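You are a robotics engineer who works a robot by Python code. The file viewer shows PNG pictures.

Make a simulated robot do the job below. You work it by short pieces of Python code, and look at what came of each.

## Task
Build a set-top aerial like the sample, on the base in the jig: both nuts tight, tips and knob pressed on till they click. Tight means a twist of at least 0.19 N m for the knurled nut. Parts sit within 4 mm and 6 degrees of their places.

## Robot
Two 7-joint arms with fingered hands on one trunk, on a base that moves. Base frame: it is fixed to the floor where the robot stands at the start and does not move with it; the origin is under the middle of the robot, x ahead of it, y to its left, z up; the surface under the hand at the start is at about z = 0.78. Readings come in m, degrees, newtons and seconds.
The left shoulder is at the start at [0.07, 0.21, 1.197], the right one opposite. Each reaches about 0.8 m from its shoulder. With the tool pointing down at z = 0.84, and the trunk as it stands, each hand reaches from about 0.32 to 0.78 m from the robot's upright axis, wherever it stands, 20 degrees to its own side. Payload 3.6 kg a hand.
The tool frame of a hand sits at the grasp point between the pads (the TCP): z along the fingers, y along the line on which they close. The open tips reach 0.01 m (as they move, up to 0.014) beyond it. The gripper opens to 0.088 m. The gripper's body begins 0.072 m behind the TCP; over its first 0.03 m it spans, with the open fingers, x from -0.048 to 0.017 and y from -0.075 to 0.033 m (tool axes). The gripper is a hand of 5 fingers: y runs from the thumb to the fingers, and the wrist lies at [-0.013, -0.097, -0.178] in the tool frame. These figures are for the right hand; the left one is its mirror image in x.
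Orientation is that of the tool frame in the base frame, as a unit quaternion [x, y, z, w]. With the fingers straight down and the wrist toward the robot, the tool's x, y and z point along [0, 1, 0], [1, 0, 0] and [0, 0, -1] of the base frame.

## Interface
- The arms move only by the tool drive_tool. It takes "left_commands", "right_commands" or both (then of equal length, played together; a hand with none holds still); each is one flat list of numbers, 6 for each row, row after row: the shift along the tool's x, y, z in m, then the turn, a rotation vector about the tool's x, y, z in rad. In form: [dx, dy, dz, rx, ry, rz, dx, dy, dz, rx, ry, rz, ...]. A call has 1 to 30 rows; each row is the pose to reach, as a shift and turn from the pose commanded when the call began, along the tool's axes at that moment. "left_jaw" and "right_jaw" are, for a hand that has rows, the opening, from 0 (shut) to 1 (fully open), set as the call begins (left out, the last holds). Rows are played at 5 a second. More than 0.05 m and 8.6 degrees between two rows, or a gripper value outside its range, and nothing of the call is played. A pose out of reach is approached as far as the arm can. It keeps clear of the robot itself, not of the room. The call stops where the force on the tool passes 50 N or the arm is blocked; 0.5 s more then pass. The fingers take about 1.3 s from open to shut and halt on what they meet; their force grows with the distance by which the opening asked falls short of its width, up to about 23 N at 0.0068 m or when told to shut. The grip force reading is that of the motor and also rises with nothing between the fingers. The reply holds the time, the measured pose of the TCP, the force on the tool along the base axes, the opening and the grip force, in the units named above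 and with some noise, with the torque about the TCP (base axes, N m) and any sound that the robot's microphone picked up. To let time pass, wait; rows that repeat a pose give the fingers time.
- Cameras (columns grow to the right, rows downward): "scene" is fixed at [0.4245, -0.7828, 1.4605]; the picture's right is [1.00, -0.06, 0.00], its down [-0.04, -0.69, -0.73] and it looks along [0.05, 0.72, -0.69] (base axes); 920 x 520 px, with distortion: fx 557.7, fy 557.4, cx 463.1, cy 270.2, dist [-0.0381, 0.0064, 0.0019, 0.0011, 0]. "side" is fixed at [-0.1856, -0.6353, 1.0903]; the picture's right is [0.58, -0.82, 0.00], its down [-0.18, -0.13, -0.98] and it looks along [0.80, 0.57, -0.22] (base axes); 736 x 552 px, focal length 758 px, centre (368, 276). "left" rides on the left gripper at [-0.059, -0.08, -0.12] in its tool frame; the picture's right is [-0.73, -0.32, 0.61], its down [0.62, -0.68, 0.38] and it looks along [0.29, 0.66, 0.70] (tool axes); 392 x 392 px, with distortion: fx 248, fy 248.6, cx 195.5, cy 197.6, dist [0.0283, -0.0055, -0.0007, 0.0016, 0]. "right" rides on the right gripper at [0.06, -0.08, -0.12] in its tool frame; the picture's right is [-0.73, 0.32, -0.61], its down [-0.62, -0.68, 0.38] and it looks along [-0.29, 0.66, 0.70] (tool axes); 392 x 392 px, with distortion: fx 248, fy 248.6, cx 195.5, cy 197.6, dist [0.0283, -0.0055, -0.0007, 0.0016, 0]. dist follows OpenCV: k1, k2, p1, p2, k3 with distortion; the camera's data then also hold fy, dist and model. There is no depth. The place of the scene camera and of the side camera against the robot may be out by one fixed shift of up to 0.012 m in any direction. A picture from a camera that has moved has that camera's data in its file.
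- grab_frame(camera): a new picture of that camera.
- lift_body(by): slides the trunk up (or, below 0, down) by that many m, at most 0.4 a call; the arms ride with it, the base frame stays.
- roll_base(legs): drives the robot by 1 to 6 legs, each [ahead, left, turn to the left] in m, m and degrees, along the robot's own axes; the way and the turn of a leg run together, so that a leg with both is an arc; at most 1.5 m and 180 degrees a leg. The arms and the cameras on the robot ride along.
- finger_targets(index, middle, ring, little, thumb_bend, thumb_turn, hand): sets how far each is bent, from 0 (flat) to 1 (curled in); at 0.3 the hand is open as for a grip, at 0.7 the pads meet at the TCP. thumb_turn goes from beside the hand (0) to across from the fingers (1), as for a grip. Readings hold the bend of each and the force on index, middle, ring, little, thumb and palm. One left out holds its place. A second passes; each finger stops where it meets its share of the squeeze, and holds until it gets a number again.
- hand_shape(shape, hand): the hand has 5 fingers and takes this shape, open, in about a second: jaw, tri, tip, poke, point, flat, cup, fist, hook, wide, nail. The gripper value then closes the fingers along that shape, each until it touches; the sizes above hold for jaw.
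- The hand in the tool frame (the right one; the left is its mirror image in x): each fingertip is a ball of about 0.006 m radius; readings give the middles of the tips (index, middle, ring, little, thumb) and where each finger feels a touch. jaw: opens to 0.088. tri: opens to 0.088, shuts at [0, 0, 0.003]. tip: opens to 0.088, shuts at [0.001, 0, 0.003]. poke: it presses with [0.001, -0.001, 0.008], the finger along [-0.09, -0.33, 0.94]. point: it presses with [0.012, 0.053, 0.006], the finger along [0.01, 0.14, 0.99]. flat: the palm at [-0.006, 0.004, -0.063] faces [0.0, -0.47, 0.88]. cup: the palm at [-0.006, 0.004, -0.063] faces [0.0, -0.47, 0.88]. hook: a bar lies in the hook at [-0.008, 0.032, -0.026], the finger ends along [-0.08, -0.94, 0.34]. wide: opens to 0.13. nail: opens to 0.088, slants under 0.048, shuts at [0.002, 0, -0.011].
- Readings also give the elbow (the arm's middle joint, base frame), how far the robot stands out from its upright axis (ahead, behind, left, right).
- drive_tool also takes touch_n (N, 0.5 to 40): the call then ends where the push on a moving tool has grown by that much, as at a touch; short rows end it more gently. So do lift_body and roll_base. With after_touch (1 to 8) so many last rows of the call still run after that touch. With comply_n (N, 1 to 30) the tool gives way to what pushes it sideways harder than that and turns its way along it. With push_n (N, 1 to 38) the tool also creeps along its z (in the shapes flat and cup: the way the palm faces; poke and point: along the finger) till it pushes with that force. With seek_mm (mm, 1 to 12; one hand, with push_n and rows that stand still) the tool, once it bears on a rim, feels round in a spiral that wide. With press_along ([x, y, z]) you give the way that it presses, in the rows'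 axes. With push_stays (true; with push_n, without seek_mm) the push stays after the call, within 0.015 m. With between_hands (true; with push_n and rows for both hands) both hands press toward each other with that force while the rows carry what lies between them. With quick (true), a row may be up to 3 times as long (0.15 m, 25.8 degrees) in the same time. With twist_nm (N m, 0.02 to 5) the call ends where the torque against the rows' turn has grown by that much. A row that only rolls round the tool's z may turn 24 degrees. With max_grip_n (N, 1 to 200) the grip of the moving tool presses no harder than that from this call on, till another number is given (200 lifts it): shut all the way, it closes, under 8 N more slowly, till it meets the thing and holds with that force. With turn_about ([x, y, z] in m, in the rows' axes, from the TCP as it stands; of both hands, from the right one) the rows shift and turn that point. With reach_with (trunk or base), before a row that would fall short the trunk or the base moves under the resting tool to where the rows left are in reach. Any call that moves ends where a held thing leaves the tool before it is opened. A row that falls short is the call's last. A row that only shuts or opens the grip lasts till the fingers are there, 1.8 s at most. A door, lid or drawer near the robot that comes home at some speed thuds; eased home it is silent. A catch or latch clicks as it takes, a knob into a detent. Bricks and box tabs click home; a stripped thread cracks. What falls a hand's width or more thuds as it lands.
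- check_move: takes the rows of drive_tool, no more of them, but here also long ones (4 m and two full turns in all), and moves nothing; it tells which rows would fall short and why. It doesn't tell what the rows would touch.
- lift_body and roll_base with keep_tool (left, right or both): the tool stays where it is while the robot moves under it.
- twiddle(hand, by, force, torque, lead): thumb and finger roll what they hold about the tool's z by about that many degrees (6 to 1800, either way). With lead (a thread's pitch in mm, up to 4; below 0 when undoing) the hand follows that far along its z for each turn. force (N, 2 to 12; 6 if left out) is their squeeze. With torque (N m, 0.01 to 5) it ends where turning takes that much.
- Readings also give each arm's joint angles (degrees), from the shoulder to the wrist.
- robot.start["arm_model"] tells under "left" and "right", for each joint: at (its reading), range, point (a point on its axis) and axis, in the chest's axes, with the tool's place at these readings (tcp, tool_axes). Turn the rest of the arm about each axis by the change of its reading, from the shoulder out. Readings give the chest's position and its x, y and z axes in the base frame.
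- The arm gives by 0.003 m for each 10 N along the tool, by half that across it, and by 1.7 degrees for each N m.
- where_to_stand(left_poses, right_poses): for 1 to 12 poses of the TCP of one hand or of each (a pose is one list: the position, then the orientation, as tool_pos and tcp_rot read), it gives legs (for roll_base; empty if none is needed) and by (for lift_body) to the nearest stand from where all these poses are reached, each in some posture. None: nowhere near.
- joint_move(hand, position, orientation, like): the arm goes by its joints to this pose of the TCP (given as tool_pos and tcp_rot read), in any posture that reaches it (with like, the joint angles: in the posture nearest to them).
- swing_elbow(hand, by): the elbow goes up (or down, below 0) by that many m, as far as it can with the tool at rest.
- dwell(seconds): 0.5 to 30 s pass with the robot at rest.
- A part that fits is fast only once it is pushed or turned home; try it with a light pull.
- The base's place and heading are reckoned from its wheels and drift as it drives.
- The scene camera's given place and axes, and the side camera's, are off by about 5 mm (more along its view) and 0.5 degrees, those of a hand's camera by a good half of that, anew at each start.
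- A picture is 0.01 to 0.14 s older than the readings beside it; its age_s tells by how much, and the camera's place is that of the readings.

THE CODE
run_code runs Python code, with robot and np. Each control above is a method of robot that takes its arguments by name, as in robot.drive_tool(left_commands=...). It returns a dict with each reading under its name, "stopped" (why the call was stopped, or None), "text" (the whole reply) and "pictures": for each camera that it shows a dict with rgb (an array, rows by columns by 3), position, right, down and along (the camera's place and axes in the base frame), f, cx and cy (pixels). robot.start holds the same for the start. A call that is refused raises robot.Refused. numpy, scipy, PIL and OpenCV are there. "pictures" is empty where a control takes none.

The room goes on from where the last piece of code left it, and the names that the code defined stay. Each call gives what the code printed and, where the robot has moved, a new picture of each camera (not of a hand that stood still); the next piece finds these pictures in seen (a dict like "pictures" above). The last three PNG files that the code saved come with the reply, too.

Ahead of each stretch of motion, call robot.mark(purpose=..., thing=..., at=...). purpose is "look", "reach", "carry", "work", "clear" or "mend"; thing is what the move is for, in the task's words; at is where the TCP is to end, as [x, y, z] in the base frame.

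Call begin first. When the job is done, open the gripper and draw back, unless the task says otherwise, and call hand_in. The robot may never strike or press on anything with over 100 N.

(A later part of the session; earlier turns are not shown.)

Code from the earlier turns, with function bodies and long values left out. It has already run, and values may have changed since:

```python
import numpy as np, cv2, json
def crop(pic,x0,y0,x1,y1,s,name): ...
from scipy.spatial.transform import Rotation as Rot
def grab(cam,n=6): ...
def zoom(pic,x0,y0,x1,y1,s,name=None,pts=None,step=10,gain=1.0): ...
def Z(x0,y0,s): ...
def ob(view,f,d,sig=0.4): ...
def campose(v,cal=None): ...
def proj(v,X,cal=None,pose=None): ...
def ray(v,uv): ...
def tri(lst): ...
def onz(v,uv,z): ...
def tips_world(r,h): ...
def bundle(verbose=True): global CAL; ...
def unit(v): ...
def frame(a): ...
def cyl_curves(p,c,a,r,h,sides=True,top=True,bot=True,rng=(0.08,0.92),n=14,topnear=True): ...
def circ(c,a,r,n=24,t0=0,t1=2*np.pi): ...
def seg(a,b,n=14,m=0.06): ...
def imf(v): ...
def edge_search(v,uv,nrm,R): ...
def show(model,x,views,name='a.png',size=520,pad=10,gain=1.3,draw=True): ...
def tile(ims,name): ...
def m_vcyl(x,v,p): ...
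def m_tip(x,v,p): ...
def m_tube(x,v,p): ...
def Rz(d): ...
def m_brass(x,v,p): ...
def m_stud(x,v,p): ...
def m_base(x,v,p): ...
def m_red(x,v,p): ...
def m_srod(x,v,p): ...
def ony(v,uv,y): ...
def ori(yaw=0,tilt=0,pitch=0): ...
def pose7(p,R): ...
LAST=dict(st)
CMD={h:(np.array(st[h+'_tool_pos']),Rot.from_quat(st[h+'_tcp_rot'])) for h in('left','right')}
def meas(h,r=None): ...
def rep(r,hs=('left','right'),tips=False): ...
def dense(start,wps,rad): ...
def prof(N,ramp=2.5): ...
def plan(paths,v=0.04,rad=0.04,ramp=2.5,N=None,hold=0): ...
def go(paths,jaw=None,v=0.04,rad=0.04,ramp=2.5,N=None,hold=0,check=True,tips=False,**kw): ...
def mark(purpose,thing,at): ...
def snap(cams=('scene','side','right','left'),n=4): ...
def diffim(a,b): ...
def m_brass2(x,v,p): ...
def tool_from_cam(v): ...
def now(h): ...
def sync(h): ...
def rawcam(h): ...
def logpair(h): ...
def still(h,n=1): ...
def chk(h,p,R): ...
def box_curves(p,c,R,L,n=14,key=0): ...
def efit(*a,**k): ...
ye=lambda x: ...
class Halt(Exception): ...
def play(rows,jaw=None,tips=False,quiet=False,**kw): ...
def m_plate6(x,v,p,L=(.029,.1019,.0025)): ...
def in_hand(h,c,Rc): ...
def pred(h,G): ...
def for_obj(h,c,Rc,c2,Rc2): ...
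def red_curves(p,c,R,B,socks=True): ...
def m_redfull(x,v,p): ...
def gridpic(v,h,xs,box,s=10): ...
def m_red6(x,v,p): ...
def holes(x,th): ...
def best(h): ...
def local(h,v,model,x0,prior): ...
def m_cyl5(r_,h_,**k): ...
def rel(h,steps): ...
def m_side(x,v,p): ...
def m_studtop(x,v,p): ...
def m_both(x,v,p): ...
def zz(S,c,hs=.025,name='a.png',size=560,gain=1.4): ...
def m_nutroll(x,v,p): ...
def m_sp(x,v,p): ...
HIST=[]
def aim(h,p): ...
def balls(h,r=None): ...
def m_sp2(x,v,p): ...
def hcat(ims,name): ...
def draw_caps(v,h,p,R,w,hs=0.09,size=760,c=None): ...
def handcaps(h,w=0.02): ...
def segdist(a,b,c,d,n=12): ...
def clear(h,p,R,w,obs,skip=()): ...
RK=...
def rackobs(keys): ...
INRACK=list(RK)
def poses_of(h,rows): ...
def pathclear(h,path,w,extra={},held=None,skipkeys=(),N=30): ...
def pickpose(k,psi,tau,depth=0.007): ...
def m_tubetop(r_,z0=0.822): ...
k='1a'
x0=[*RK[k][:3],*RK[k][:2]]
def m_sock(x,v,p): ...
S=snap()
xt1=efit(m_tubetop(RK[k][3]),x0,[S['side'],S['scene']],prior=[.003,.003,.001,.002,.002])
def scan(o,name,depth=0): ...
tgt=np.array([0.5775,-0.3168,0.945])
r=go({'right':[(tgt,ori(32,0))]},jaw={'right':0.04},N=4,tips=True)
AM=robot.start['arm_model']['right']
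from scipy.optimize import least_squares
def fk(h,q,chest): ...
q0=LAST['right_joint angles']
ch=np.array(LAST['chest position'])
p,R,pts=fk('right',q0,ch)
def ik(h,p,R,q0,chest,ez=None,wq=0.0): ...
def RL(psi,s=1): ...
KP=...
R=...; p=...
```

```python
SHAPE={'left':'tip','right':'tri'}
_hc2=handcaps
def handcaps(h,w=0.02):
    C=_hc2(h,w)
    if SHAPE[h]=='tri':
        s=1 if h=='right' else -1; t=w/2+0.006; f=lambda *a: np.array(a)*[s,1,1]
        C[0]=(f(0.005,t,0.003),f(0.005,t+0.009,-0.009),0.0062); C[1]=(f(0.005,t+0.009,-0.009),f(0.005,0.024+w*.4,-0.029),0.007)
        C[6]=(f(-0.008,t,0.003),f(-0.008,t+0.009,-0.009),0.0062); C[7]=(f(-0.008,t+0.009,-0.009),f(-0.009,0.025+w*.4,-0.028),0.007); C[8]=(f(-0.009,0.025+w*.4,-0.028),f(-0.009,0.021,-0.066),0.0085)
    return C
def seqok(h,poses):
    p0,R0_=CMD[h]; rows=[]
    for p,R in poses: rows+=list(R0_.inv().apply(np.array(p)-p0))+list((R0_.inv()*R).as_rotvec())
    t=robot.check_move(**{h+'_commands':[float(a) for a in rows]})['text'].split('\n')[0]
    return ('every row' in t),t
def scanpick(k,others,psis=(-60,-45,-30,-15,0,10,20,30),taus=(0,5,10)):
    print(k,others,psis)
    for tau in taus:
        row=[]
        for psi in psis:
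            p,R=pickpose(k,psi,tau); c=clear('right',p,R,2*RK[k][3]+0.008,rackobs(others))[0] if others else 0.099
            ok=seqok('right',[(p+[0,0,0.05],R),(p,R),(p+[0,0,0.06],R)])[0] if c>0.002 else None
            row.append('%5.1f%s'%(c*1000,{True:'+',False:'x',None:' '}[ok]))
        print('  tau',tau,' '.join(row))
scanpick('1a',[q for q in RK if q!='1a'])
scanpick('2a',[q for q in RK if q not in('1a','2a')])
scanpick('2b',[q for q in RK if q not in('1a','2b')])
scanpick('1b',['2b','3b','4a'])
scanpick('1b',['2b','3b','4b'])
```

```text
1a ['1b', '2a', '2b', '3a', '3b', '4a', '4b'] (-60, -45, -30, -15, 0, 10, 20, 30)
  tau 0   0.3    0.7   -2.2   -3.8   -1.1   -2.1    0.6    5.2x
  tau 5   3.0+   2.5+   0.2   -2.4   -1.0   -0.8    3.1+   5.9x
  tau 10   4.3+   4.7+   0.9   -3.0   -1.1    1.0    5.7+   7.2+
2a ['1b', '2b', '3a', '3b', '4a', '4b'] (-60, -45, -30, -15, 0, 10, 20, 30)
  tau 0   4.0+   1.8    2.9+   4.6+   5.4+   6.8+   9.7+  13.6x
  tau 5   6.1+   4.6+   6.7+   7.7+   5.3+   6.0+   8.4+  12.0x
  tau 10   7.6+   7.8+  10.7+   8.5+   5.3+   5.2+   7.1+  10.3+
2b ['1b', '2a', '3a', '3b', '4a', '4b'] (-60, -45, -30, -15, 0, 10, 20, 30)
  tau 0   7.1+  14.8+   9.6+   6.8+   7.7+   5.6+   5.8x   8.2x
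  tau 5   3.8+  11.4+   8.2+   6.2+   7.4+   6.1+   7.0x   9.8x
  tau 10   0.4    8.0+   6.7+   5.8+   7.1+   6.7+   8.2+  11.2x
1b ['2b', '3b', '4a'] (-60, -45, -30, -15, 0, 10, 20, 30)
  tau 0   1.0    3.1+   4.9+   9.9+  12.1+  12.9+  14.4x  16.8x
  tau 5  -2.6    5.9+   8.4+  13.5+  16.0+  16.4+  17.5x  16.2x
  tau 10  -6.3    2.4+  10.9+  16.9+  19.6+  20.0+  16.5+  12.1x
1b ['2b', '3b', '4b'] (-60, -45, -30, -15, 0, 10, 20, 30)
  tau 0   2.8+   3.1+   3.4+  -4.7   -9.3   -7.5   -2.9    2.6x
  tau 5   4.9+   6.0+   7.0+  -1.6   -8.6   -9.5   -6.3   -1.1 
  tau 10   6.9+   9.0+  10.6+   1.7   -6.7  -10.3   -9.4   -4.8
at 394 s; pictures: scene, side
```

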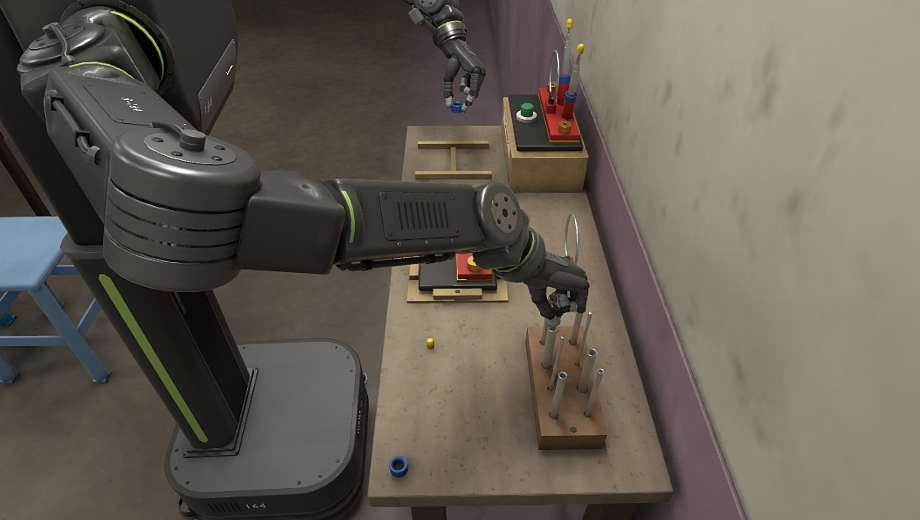

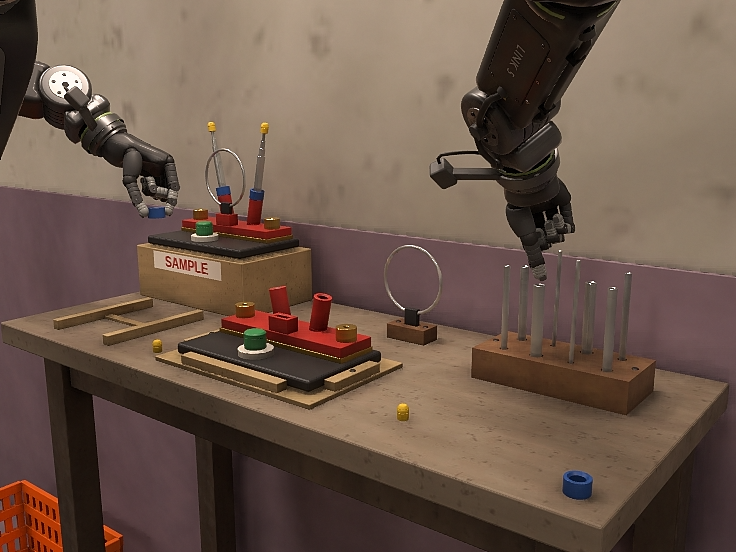

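```python
pk,Rk=pickpose('1a',24,8); pk=pk+[-0.0003,0.0003,0]
print(seqok('right',[(pk+[0,0,0.053],Rk),(pk,Rk),(pk+[0,0,0.06],Rk)]))
tgt=pk+[0,0,0.053]
mark('mend','thick tube for the left rod',tgt)
r=go({'right':[(tgt,Rk)]},jaw={'right':0.04},N=4,tips=True)
r=robot.hand_shape(shape='tri',hand='right'); rep(r,['right'],True)
mark('reach','thick tube for the left rod',pk)
r=play(rel('right',[[0,0,0],[0,0,0],[0,0,-0.002],[0,0,-0.006],[0,0,-0.014],[0,0,-0.026],[0,0,-0.036],[0,0,-0.040]]),jaw={'right':0.021},tips=True)
S=snap(); HIST.append(S)
p,R=best('right'); T=np.array(LAST['right_fingertips']); print(p,p+R.apply(T))
show(m_tubetop(RK[k][3]),xt1,[S['scene'],S['side'],S['right']],'a.png',pad=30,size=600)
```

```text
(True, 'every row is in reach')
t 395.5 stopped: None
   left_touch [[-0.0001, 0.0103, 0.0037], None, None, None, [-0.001, -0.0122, 0.0031]]
   right joints allow a turn about the tool's z of [110.0, 0.0]
  right [ 0.5778 -0.3147  0.9462] err mm [0.1 1.6 1.2] deg [ 0.07 -0.12 -0.1 ] F [0.7, -0.1, -0.2] T [0.04, 0.0, 0.02] open 0.0377 grip 0.0 [0.0, 0.0, 0.0, 0.0, 0.0, 0.0]
    tips [[-0.0002, 0.0263, 0.0035], [-0.0071, -0.0034, -0.0398], [-0.0207, -0.0064, -0.0472], [-0.031, -0.008, -0.0521], [-0.0003, -0.0276, 0.0034]] joints [107.1, 60.9, -126.2, 97.5, -105.9, 33.6, -159.2]
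t 396.4 stopped: None
   left_touch [[0.0005, 0.0094, 0.0046], None, None, None, [-0.0001, -0.012, 0.003]]
  right [ 0.5777 -0.3146  0.9463] err mm [0.  1.7 1.3] deg [ 0.07 -0.12 -0.1 ] F [0.2, 0.0, 0.3] T [0.01, 0.0, -0.01] open 0.0848 grip 0.1 [0.1, 0.1, 0.1, 0.0, 0.1, 0.1]
    tips [[0.0066, 0.0455, 0.0035], [-0.0067, 0.044, 0.0042], [-0.0207, -0.0064, -0.0472], [-0.031, -0.008, -0.0521], [0.0007, -0.0491, 0.0022]] joints [107.1, 60.9, -126.2, 97.5, -105.9, 33.7, -159.2]
t 399.6 stopped: None
   left_touch [[-0.0006, 0.0086, 0.0026], None, None, None, [0.0001, -0.0118, 0.0019]]
   right joints allow a turn about the tool's z of [120.0, 0.0]
  right [ 0.577  -0.3176  0.9068] err mm [-0.7 -1.3  1.8] deg [ 0.07 -0.12 -0.1 ] F [-0.7, -0.5, 0.6] T [0.04, -0.03, -0.01] open 0.0204 grip 0.0 [0.0, 0.1, 0.1, 0.1, 0.1, 0.0]
    tips [[0.0066, 0.017, 0.0034], [-0.0062, 0.0165, 0.0023], [-0.021, -0.0057, -0.0461], [-0.0309, -0.0069, -0.0517], [0.0004, -0.0172, 0.003]] joints [101.4, 59.4, -126.4, 95.2, -111.2, 29.2, -155.4]
[ 0.5772 -0.317   0.9078] [[ 0.5903 -0.3046  0.9036]
 [ 0.5949 -0.3163  0.9064]
 [ 0.5777 -0.3325  0.9564]
 [ 0.5803 -0.3413  0.9633]
 [ 0.5615 -0.324   0.9048]]
at 400 s; pictures: scene, right, side, a.png
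```

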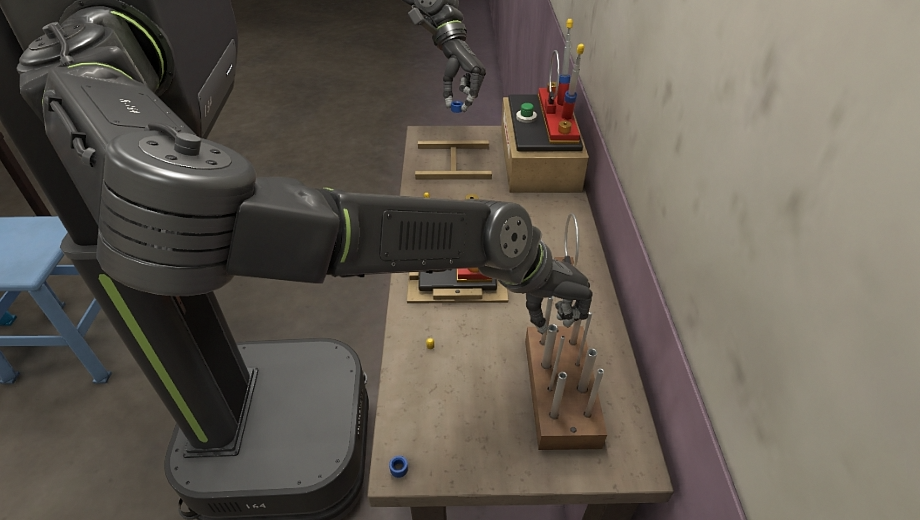

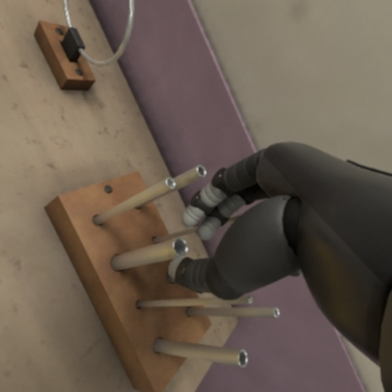

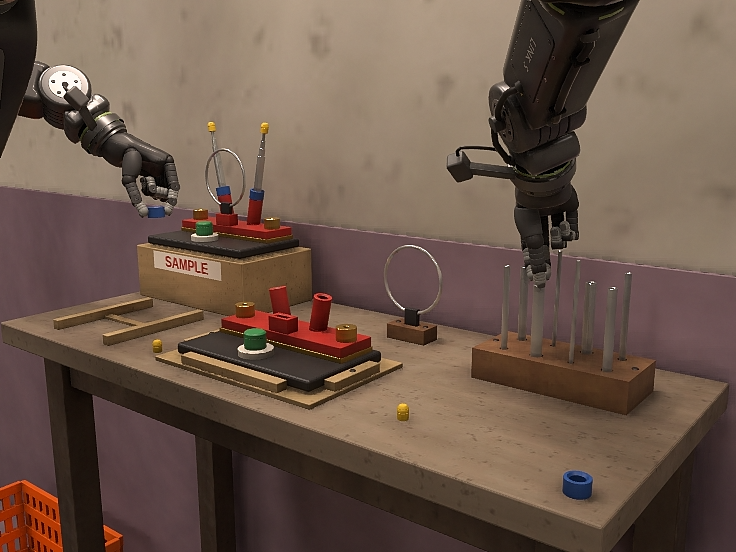

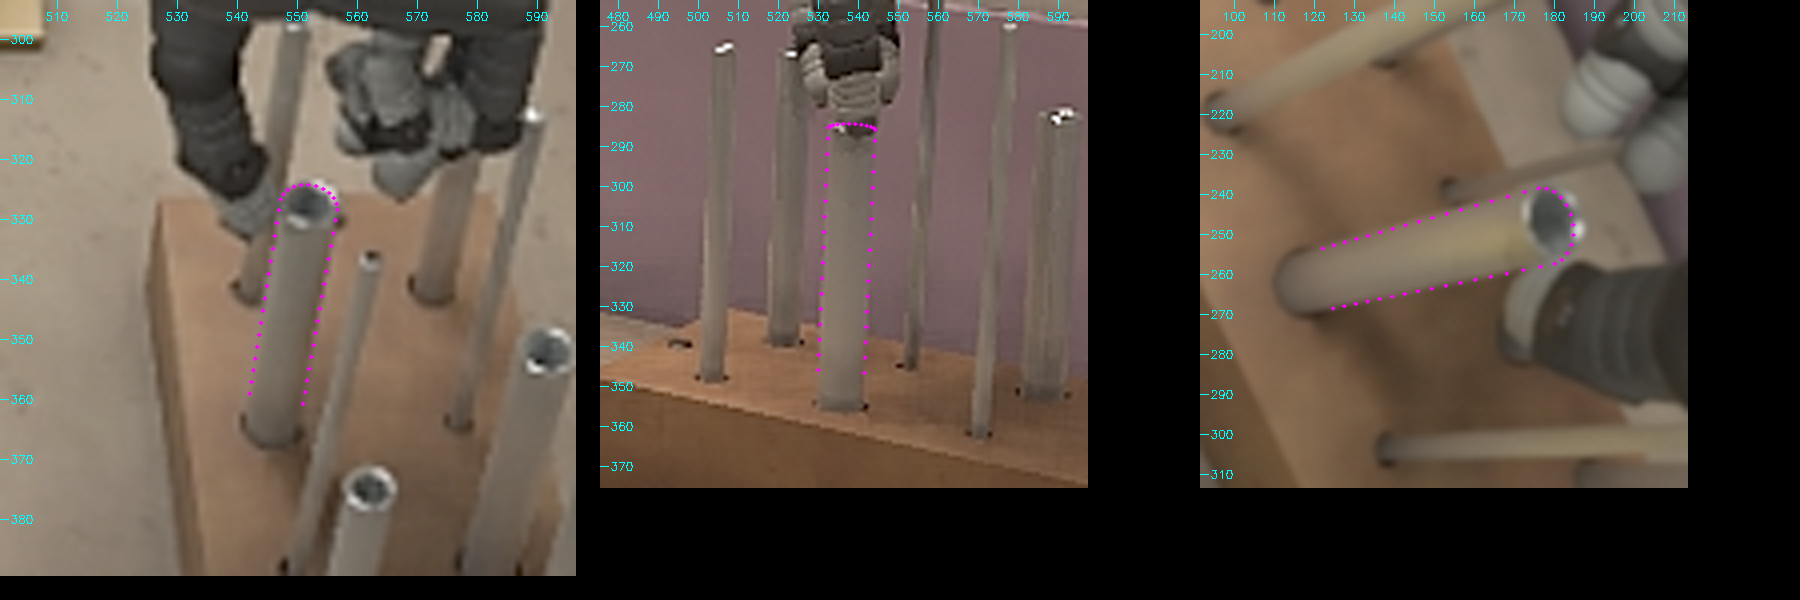

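```python
r=play(rel('right',[[0,0.0003,-d] for d in (0.004,0.009,0.014,0.0175)]),touch_n=3,tips=True)
p,R=best('right'); print(p)
if not r['stopped']:
    r=play(still('right',6),jaw={'right':0.0},max_grip_n=5,tips=True)
S=snap(); HIST.append(S)
p,R=best('right'); T=np.array(LAST['right_fingertips']); print(p,p+R.apply(T[[0,1,4]]))
xt=efit(m_tubetop(RK[k][3]),x0,[S['right'],S['side'],S['scene']],prior=[.003,.003,.001,.002,.002]); print(xt)
show(m_tubetop(RK[k][3]),xt,[S['scene'],S['side'],S['right']],'a.png',pad=30,size=600)
```

```text
t 401.0 stopped: None
   left_touch [[-0.0001, 0.0112, 0.0045], None, None, None, [0.0, -0.011, 0.0008]]
   right joints allow a turn about the tool's z of [130.0, 0.0]
  right [ 0.5778 -0.3169  0.8881] err mm [ 0.1 -0.9  0.6] deg [ 0.07 -0.12 -0.1 ] F [-0.7, 0.1, 0.9] T [0.01, 0.02, 0.0] open 0.0204 grip 0.1 [0.0, 0.0, 0.0, 0.0, 0.0, 0.1]
    tips [[0.0066, 0.017, 0.0034], [-0.0062, 0.0165, 0.0023], [-0.021, -0.0057, -0.0461], [-0.0309, -0.0069, -0.0517], [0.0004, -0.0172, 0.003]] joints [99.9, 58.0, -128.1, 93.7, -113.8, 26.4, -152.4]
[ 0.5776 -0.3164  0.8884]
t 402.8 stopped: None
   left_mean force [0.0, 0.12, 0.04]
   left_touch [[-0.0001, 0.0094, 0.0031], None, None, None, [0.0007, -0.0122, 0.0018]]
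   right_mean force [-0.22, -0.17, 0.13]
   right_touch [[0.0043, 0.0051, 0.0046], [-0.0042, 0.0052, 0.0034], None, None, [0.0002, -0.0046, 0.0032]]
   right joints allow a turn about the tool's z of [130.0, 0.0]
  right [ 0.5778 -0.317   0.8881] err mm [ 0.1 -1.   0.6] deg [ 0.07 -0.12 -0.1 ] F [0.3, 0.2, 0.9] T [-0.01, -0.01, 0.0] open 0.0035 grip 5.0 [3.7, 2.2, 0.1, 0.0, 5.3, 0.0]
    tips [[0.008, 0.0086, 0.0031], [-0.0078, 0.0071, 0.0033], [-0.021, -0.0056, -0.0521], [-0.0295, -0.0071, -0.0561], [-0.0007, -0.0089, 0.0027]] joints [99.9, 58.0, -128.1, 93.7, -113.7, 26.4, -152.5]
[ 0.5776 -0.3165  0.8884] [[ 0.5824 -0.3062  0.8842]
 [ 0.5874 -0.3211  0.8862]
 [ 0.5699 -0.3211  0.8858]]
[ 0.5793 -0.3147  0.8951  0.5786 -0.3165]
at 403 s; pictures: scene, right, side, a.png
```

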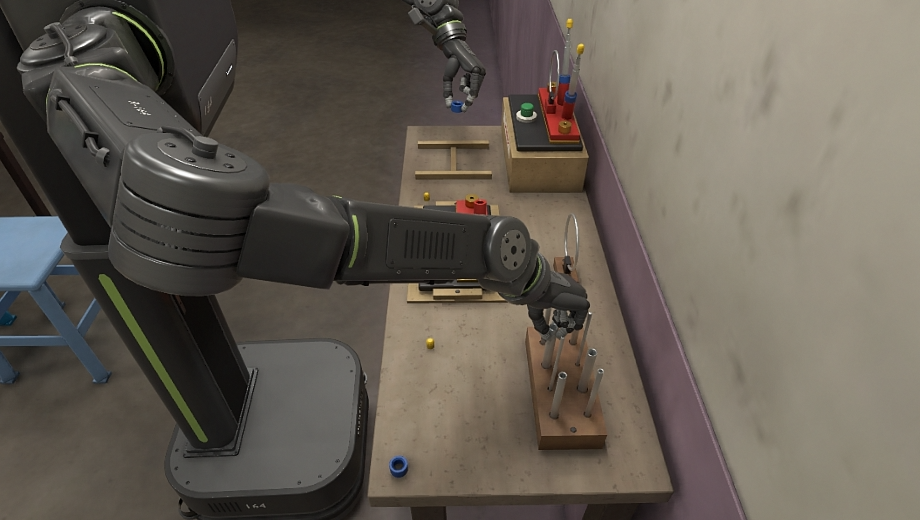

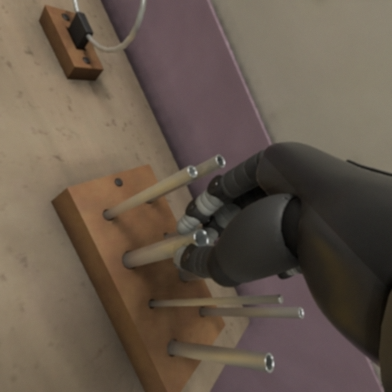

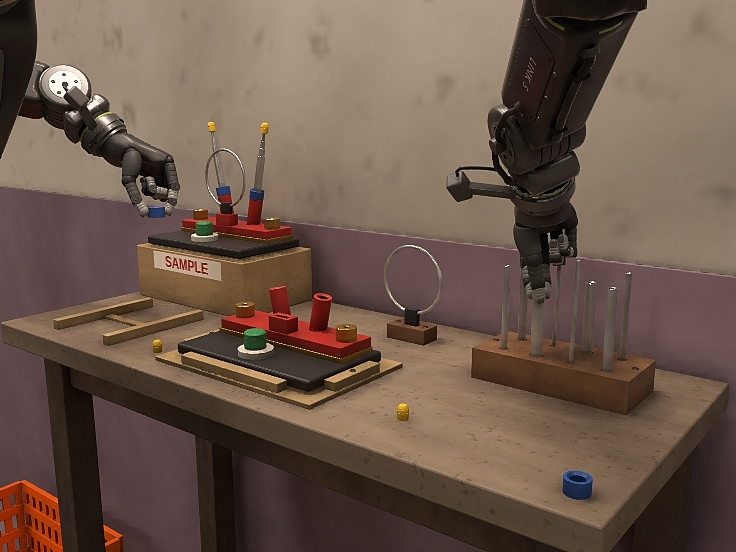

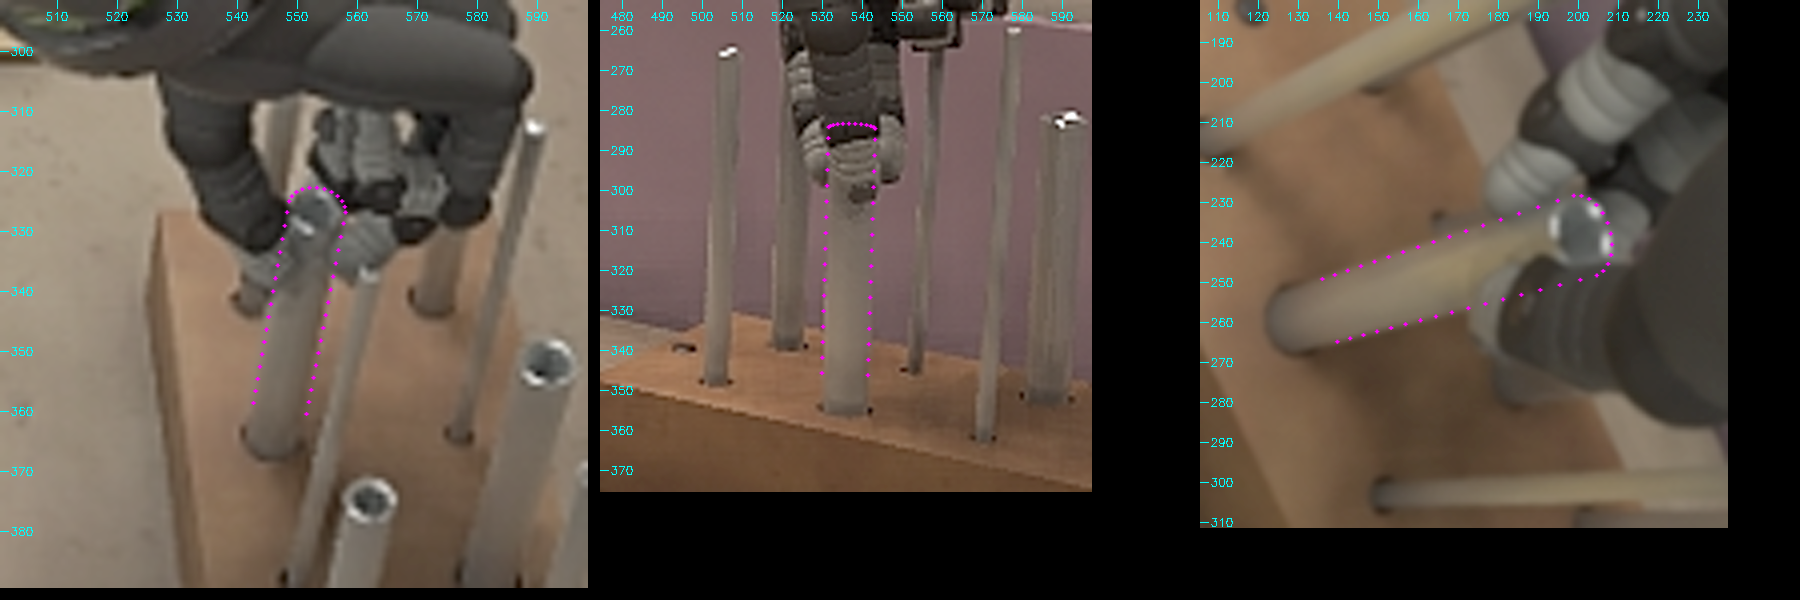

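```python
mark('carry','thick tube for the left rod',[0.578,-0.317,0.945])
r=play(rel('right',[[0,0,d] for d in (0.003,0.010,0.020,0.032,0.044,0.054)]),tips=True)
S=snap(); HIST.append(S)
p,R=best('right'); print(p)
a=zoom(S['side'],500,200,590,380,5,gain=1.3); c=zoom(S['right'],80,200,230,310,6,gain=1.3); d=zoom(S['scene'],520,280,600,380,7,gain=1.3)
hcat([a,d],'a.png'); hcat([c],'b.png')
```

```text
t 404.6 stopped: None
   left_touch [[0.0001, 0.0098, 0.0031], None, None, None, [0.0, -0.0121, 0.0017]]
   right_touch [[0.0051, 0.0052, 0.0038], [-0.0053, 0.0053, 0.0029], None, None, [-0.0001, -0.0045, 0.003]]
   right joints allow a turn about the tool's z of [110.0, 0.0]
  right [ 0.5784 -0.3147  0.9422] err mm [0.7 1.3 0.7] deg [ 0.07 -0.12 -0.1 ] F [-0.5, 0.3, 0.0] T [0.02, 0.0, 0.02] open 0.0035 grip 4.8 [3.8, 2.4, 0.0, 0.0, 5.3, 0.1]
    tips [[0.0078, 0.0091, 0.0035], [-0.0078, 0.0071, 0.0033], [-0.0208, -0.0045, -0.0537], [-0.0303, -0.0047, -0.0576], [-0.0007, -0.0089, 0.0027]] joints [106.9, 60.7, -126.7, 97.7, -106.8, 33.1, -158.2]
[ 0.5773 -0.3149  0.9428]
at 405 s; pictures: scene, right, side, a.png, b.png
```

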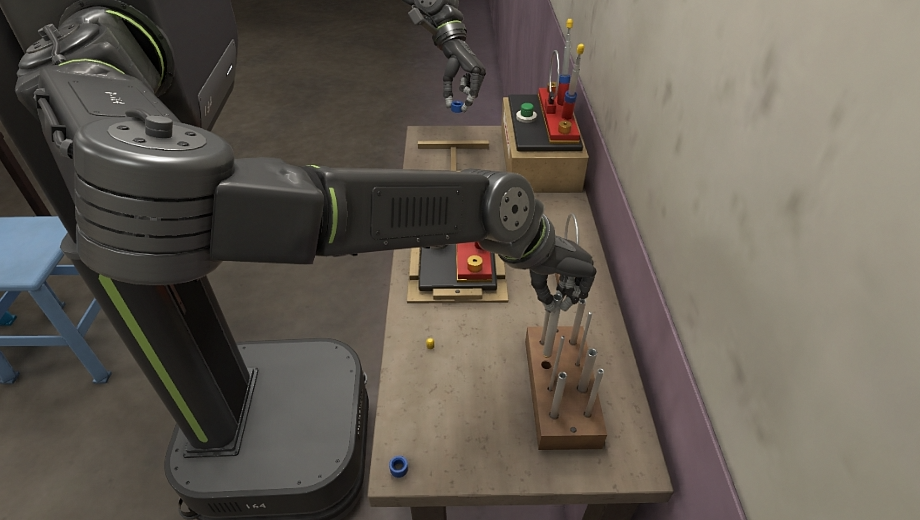

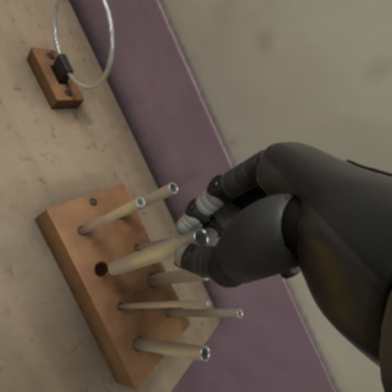

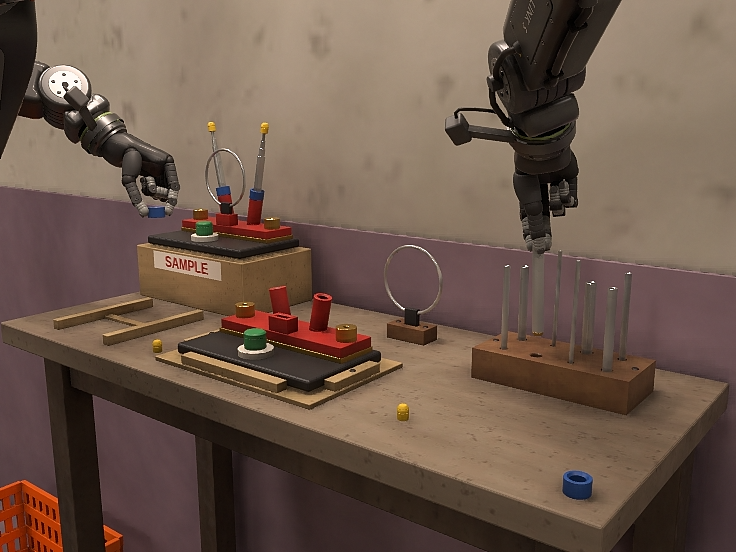

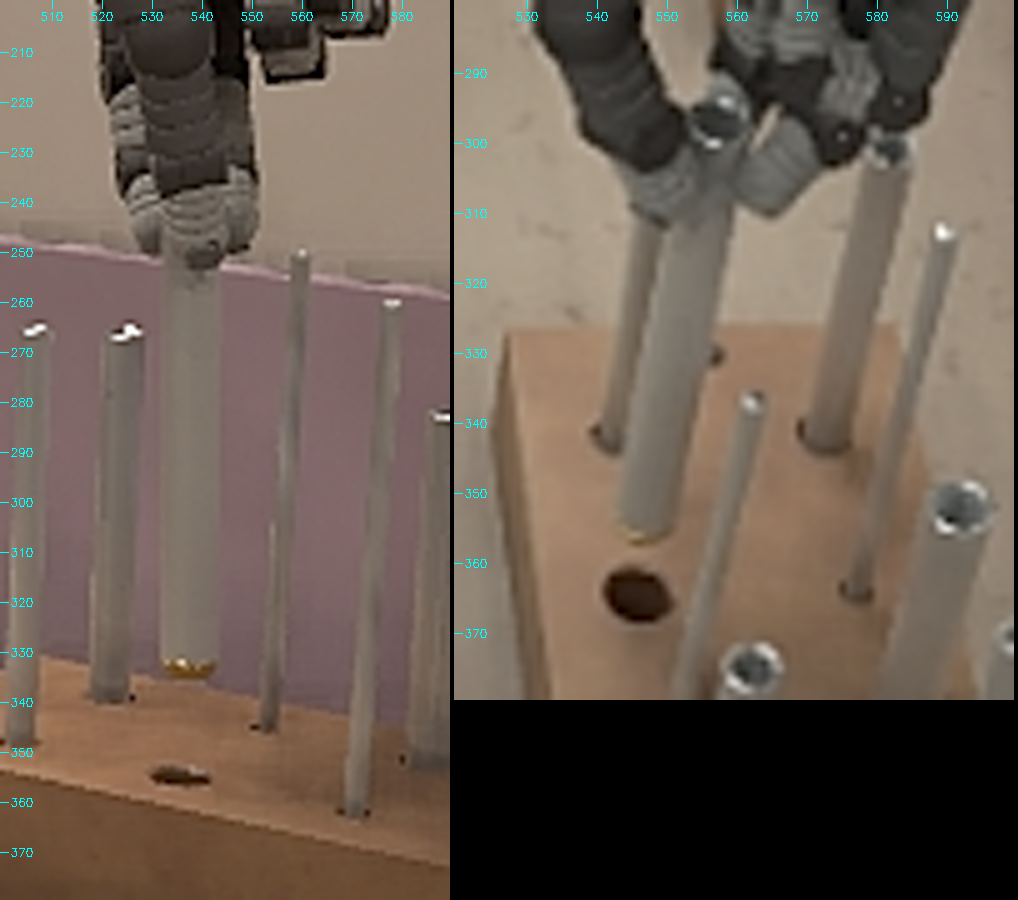

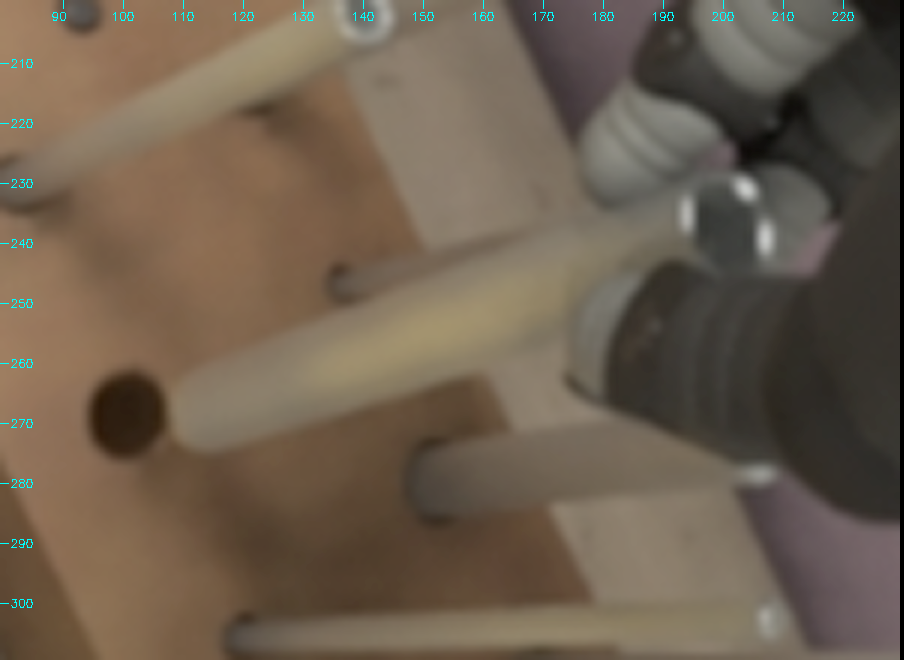

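```python
def m_rod(r_,top=True):
    def m(x,v,p):
        a=unit([x[3]*10,x[4]*10,1]); C=cyl_curves(p,np.array(x[:3]),a,r_,x[5],n=24,top=False,bot=False,rng=(0.03,0.80))
        D=cyl_curves(p,np.array(x[:3]),a,r_,x[5],sides=False,top=top and v['cam']!='side',bot=True,topnear=True)
        return C+D
    return m
def axis_of(x): return unit([x[3]*10,x[4]*10,1])
def rod_x(B,a,L): return np.array([*B,a[0]/a[2]/10,a[1]/a[2]/10,L])
print(S['side'].keys())
V=[S['scene'],S['side'],S['right']]
xr=efit(m_rod(0.0061),rod_x([0.576,-0.318,0.8415],unit([0.03,0.04,1]),0.108),V,prior=[.004,.004,.003,.005,.005,.003]); print(xr,np.degrees(np.arctan(xr[3:5]*10)))
show(m_rod(0.0061),xr,V,'a.png',pad=8,size=700)
p,R=best('right'); inh=(R.inv().apply(xr[:3]-p),R.inv().apply(axis_of(xr))); print(inh, inh[0]+inh[1]*xr[5])
```

```text
dict_keys(['position', 'right', 'down', 'along', 'f', 'cx', 'cy', 'age_s', 'rgb', 'rgbf', 'cam', 'posstd', 'imstd'])
[ 0.575  -0.3188  0.8436  0.0032  0.0052  0.1069] [1.8276 2.9523]
(array([ 0.0112, -0.0038,  0.0985]), array([-0.1058,  0.0515, -0.9931])) [-0.0001  0.0017 -0.0076]
at 405 s; pictures: none, as the robot has not moved
```

```python
def align(a,b):
    a=unit(a);b=unit(b); c=np.cross(a,b); n=np.linalg.norm(c)
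    return Rot.identity() if n<1e-9 else Rot.from_rotvec(c/n*np.arctan2(n,a@b))
def hold_pose(inh,B,a,psi,tau=0):
    R=ori(psi,tau); R=align(R.apply(inh[1]),a)*R; return np.array(B)-R.apply(inh[0]),R
aL=unit([0.0109,0.2076,0.978]); aR=unit([-0.0109,-0.2076,0.978]); ML=np.array([0.5108,0.0028,0.8613]); MR=np.array([0.507,-0.0735,0.8615])
INRACK.remove('1a')
off=CMD['right'][0]-best('right')[0]; print(off)
def W(inh,B,a,psi,rad=None,tau=0):
    p,R=hold_pose(inh,B,a,psi,tau); return (p,R) if rad is None else (p,R,rad)
path=[W(inh,[0.530,-0.305,0.872],unit([0.02,0.06,1]),22,0.03),W(inh,[0.513,-0.03,0.897],unit([0.01,0.19,1]),25,0.02),W(inh,ML+aL*0.024,aL,25,0.008),W(inh,ML+aL*0.011,aL,25)]
pathclear('right',path,0.004,held=(inh[0]-inh[1]*0.003,inh[0]+inh[1]*0.107,0.0062))
print(seqok('right',[q[:2] for q in path]+[W(inh,ML-aL*0.04,aL,25)]))
```

```text
[ 0.0004 -0.0012 -0.0013]
clear mm [(np.float64(-3.0), 'held', 'sockL', 29), (np.float64(18.9), 'held', 'sockR', 21), (np.float64(28.4), 'held', '3a', 1), (np.float64(28.7), 6, '4a', 0)]
(True, 'every row is in reach')
at 405 s; pictures: scene, side
```

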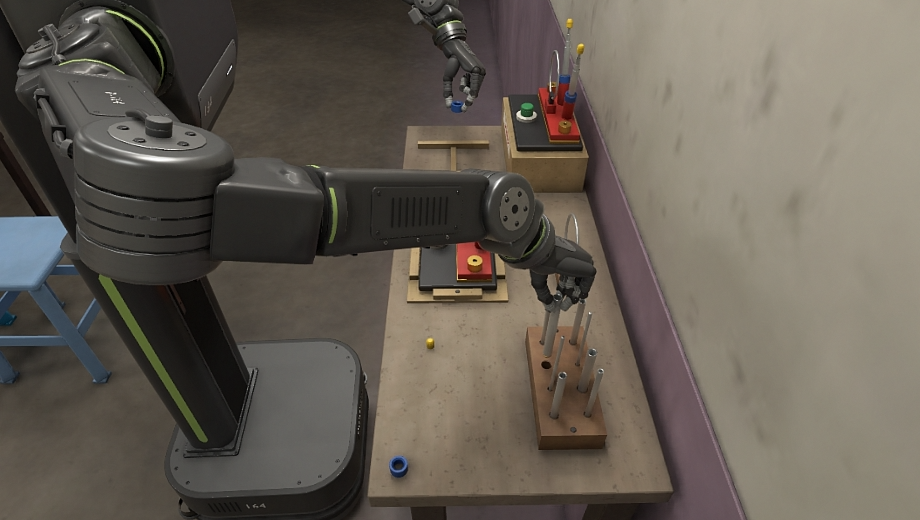

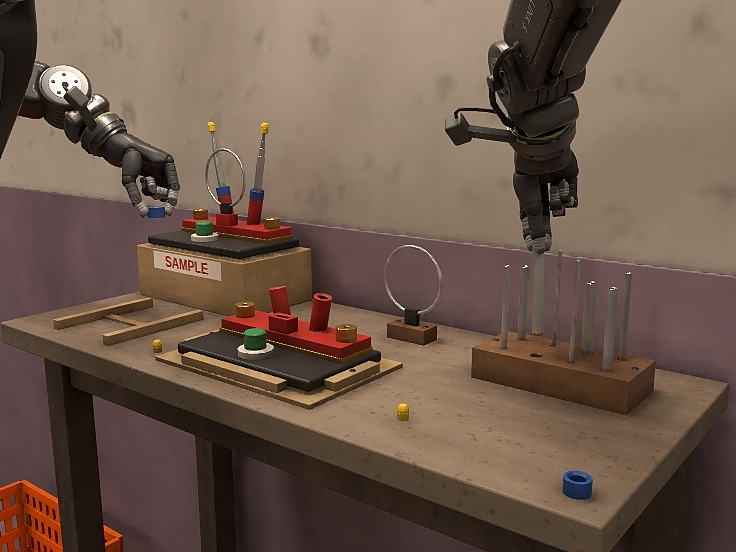

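```python
mark('carry','thick tube for the left rod',path[-1][0])
r=go({'right':path},v=0.03,tips=True)
S=snap(); HIST.append(S)
def rod_now(h,inh,L):
    p,R=best(h); return rod_x(p+R.apply(inh[0]),R.apply(inh[1]),L)
V=[S['scene'],S['side'],S['left'],S['right']]
x0r=rod_now('right',inh,0.107); print(x0r)
xr=efit(m_rod(0.0061),x0r,V,prior=[.004,.004,.002,.005,.005,.001]); print(xr,np.degrees(np.arctan(xr[3:5]*10)))
def zpts(S,c,hs,pts,name='a.png',size=480,cams=('scene','side','left','right'),gain=1.4):
    ims=[]
    for cn in cams:
        v=S[cn]; po=campose(v); u=proj(v,np.array(c)[None])[0]; hw=hs*v['f']/np.linalg.norm(np.array(c)-po[0]); 
        if not(0<u[0]<v['rgb'].shape[1] and 0<u[1]<v['rgb'].shape[0]): continue
        P=pts(v,po[0]) if pts else None
        ims.append(zoom(v,u[0]-hw,u[1]-hw,u[0]+hw,u[1]+hw,max(1,int(size/2/hw)),pts=None if P is None else proj(v,np.vstack(P)),gain=gain)[:size,:size])
    hcat(ims,name)
xsL=np.array([*ML,aL[0]/aL[2]/10,aL[1]/aL[2]/10])
zpts(S,ML+aL*0.008,0.03,lambda v,p:m_rod(0.0061)(xr,v,p)+m_sock(xsL,v,p))
```

```text
t 408.4 stopped: None
   left_touch [[0.0003, 0.0104, 0.0031], None, None, None, [0.0003, -0.012, 0.0018]]
   right_touch [[0.0053, 0.006, 0.0039], [-0.0054, 0.0046, 0.0029], None, None, [-0.0002, -0.0033, 0.0036]]
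   right joints allow a turn about the tool's z of [60.0, -40.0]
  right [0.5103 0.0255 0.9707] err mm [-0.9  1.   1.3] deg [ 0.06 -0.    0.03] F [-0.9, -0.9, -1.3] T [-0.01, 0.0, -0.01] open 0.0035 grip 4.6 [3.9, 2.4, 0.0, 0.1, 5.3, 0.1]
    tips [[0.0078, 0.0091, 0.0035], [-0.0078, 0.0071, 0.0033], [-0.0208, -0.0045, -0.0537], [-0.0303, -0.0047, -0.0576], [0.0004, -0.0078, 0.0028]] joints [104.0, 12.1, -113.2, 104.1, -121.6, 68.6, -108.4]
[0.51   0.0061 0.8735 0.0011 0.0212 0.107 ]
[0.5112 0.0054 0.8743 0.0003 0.0229 0.1067] [ 0.1484 12.9208]
at 408 s; pictures: scene, right, side, a.png
```

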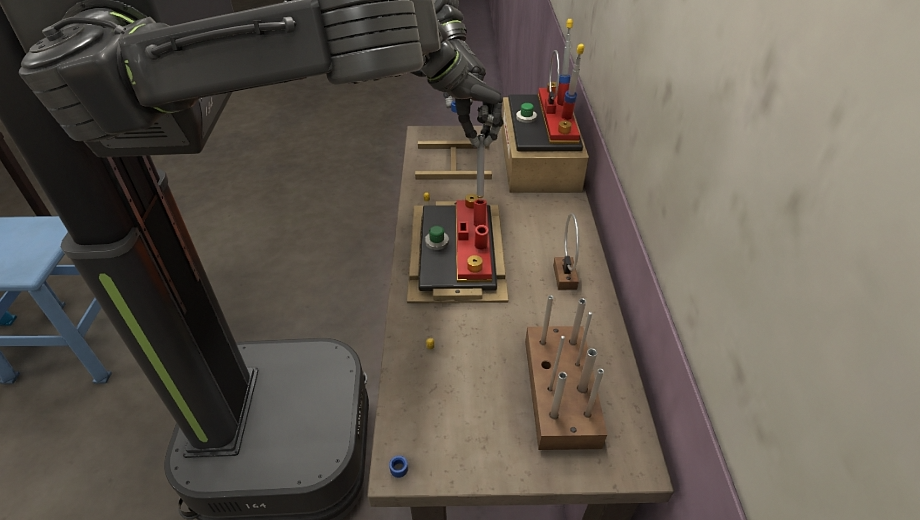

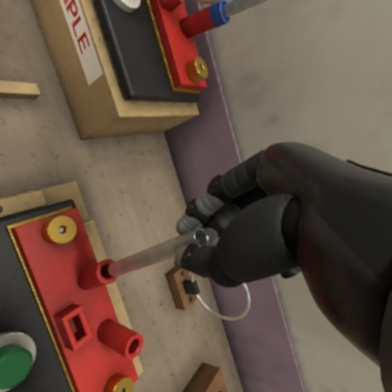

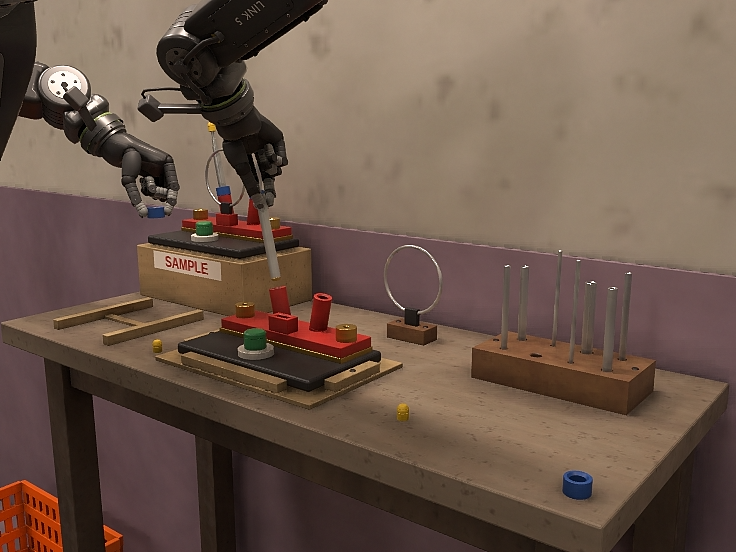

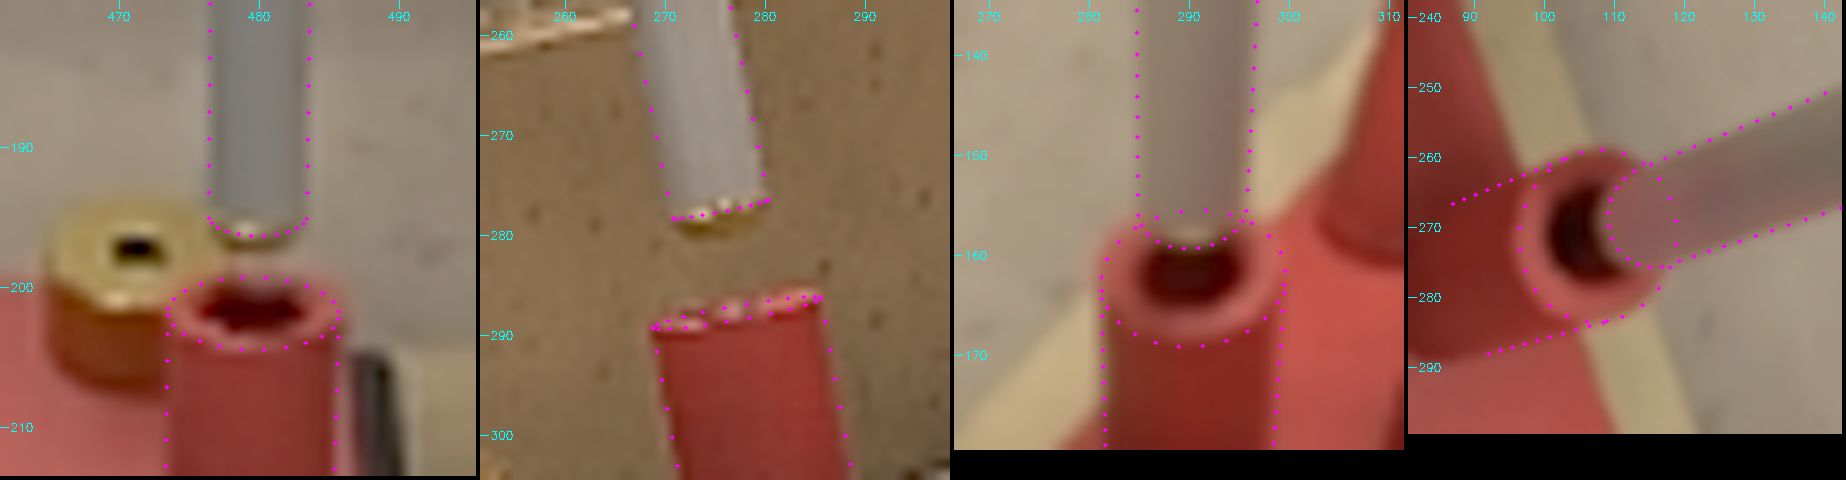

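```python
mark('carry','thick tube for the left rod',CMD['right'][0]-aL*0.052)
ds=[0.004,0.008,0.011,0.014,0.018,0.023,0.028,0.033,0.038,0.043,0.047,0.050,0.052,0.054,0.056,0.056]
r=play(rel('right',[-aL*d for d in ds]),touch_n=2.5,tips=True)
S=snap(); HIST.append(S); V=[S['scene'],S['side'],S['left'],S['right']]
x0r=rod_now('right',inh,0.107); print(x0r,'depth',(ML-x0r[:3])@aL)
zpts(S,ML+aL*0.03,0.06,lambda v,p:m_rod(0.0061)(x0r,v,p))
```

```text
t 411.7 stopped: stopped in row 14 (right hand): the force on the tool changed by as much as was asked; the commanded pose now lies on the row's line, as far along as the tool got
   left_touch [[-0.0006, 0.0097, 0.0033], None, None, None, [0.0013, -0.0113, 0.0019]]
   right_touch [[0.0059, 0.0058, 0.0032], [-0.0047, 0.0046, 0.0038], None, None, [-0.0003, -0.0037, 0.0033]]
   right joints allow a turn about the tool's z of [60.0, -40.0]
   stopped in row 14 (right hand) the force on the tool changed by as much as was asked; the commanded pose now lies on the row's line, as far along as the tool got
  right [0.5103 0.0147 0.9214] err mm [-0.2  1.8  6.8] deg [ 0.06 -0.    0.03] F [-1.1, -0.4, -0.6] T [0.02, -0.01, -0.01] open 0.0014 grip 4.7 [4.3, 1.5, 0.0, 0.0, 4.3, 0.0]
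    tips [[0.0081, 0.0079, 0.004], [-0.0078, 0.0054, 0.003], [-0.0217, -0.0038, -0.0537], [-0.0303, -0.0047, -0.0576], [-0.0004, -0.0076, 0.0022]] joints [99.5, 12.1, -117.8, 103.5, -128.2, 65.6, -104.5]
[ 0.5098 -0.0046  0.8245  0.0011  0.0212  0.107 ] depth 0.03751709790397004
at 412 s; pictures: scene, right, side, a.png
```

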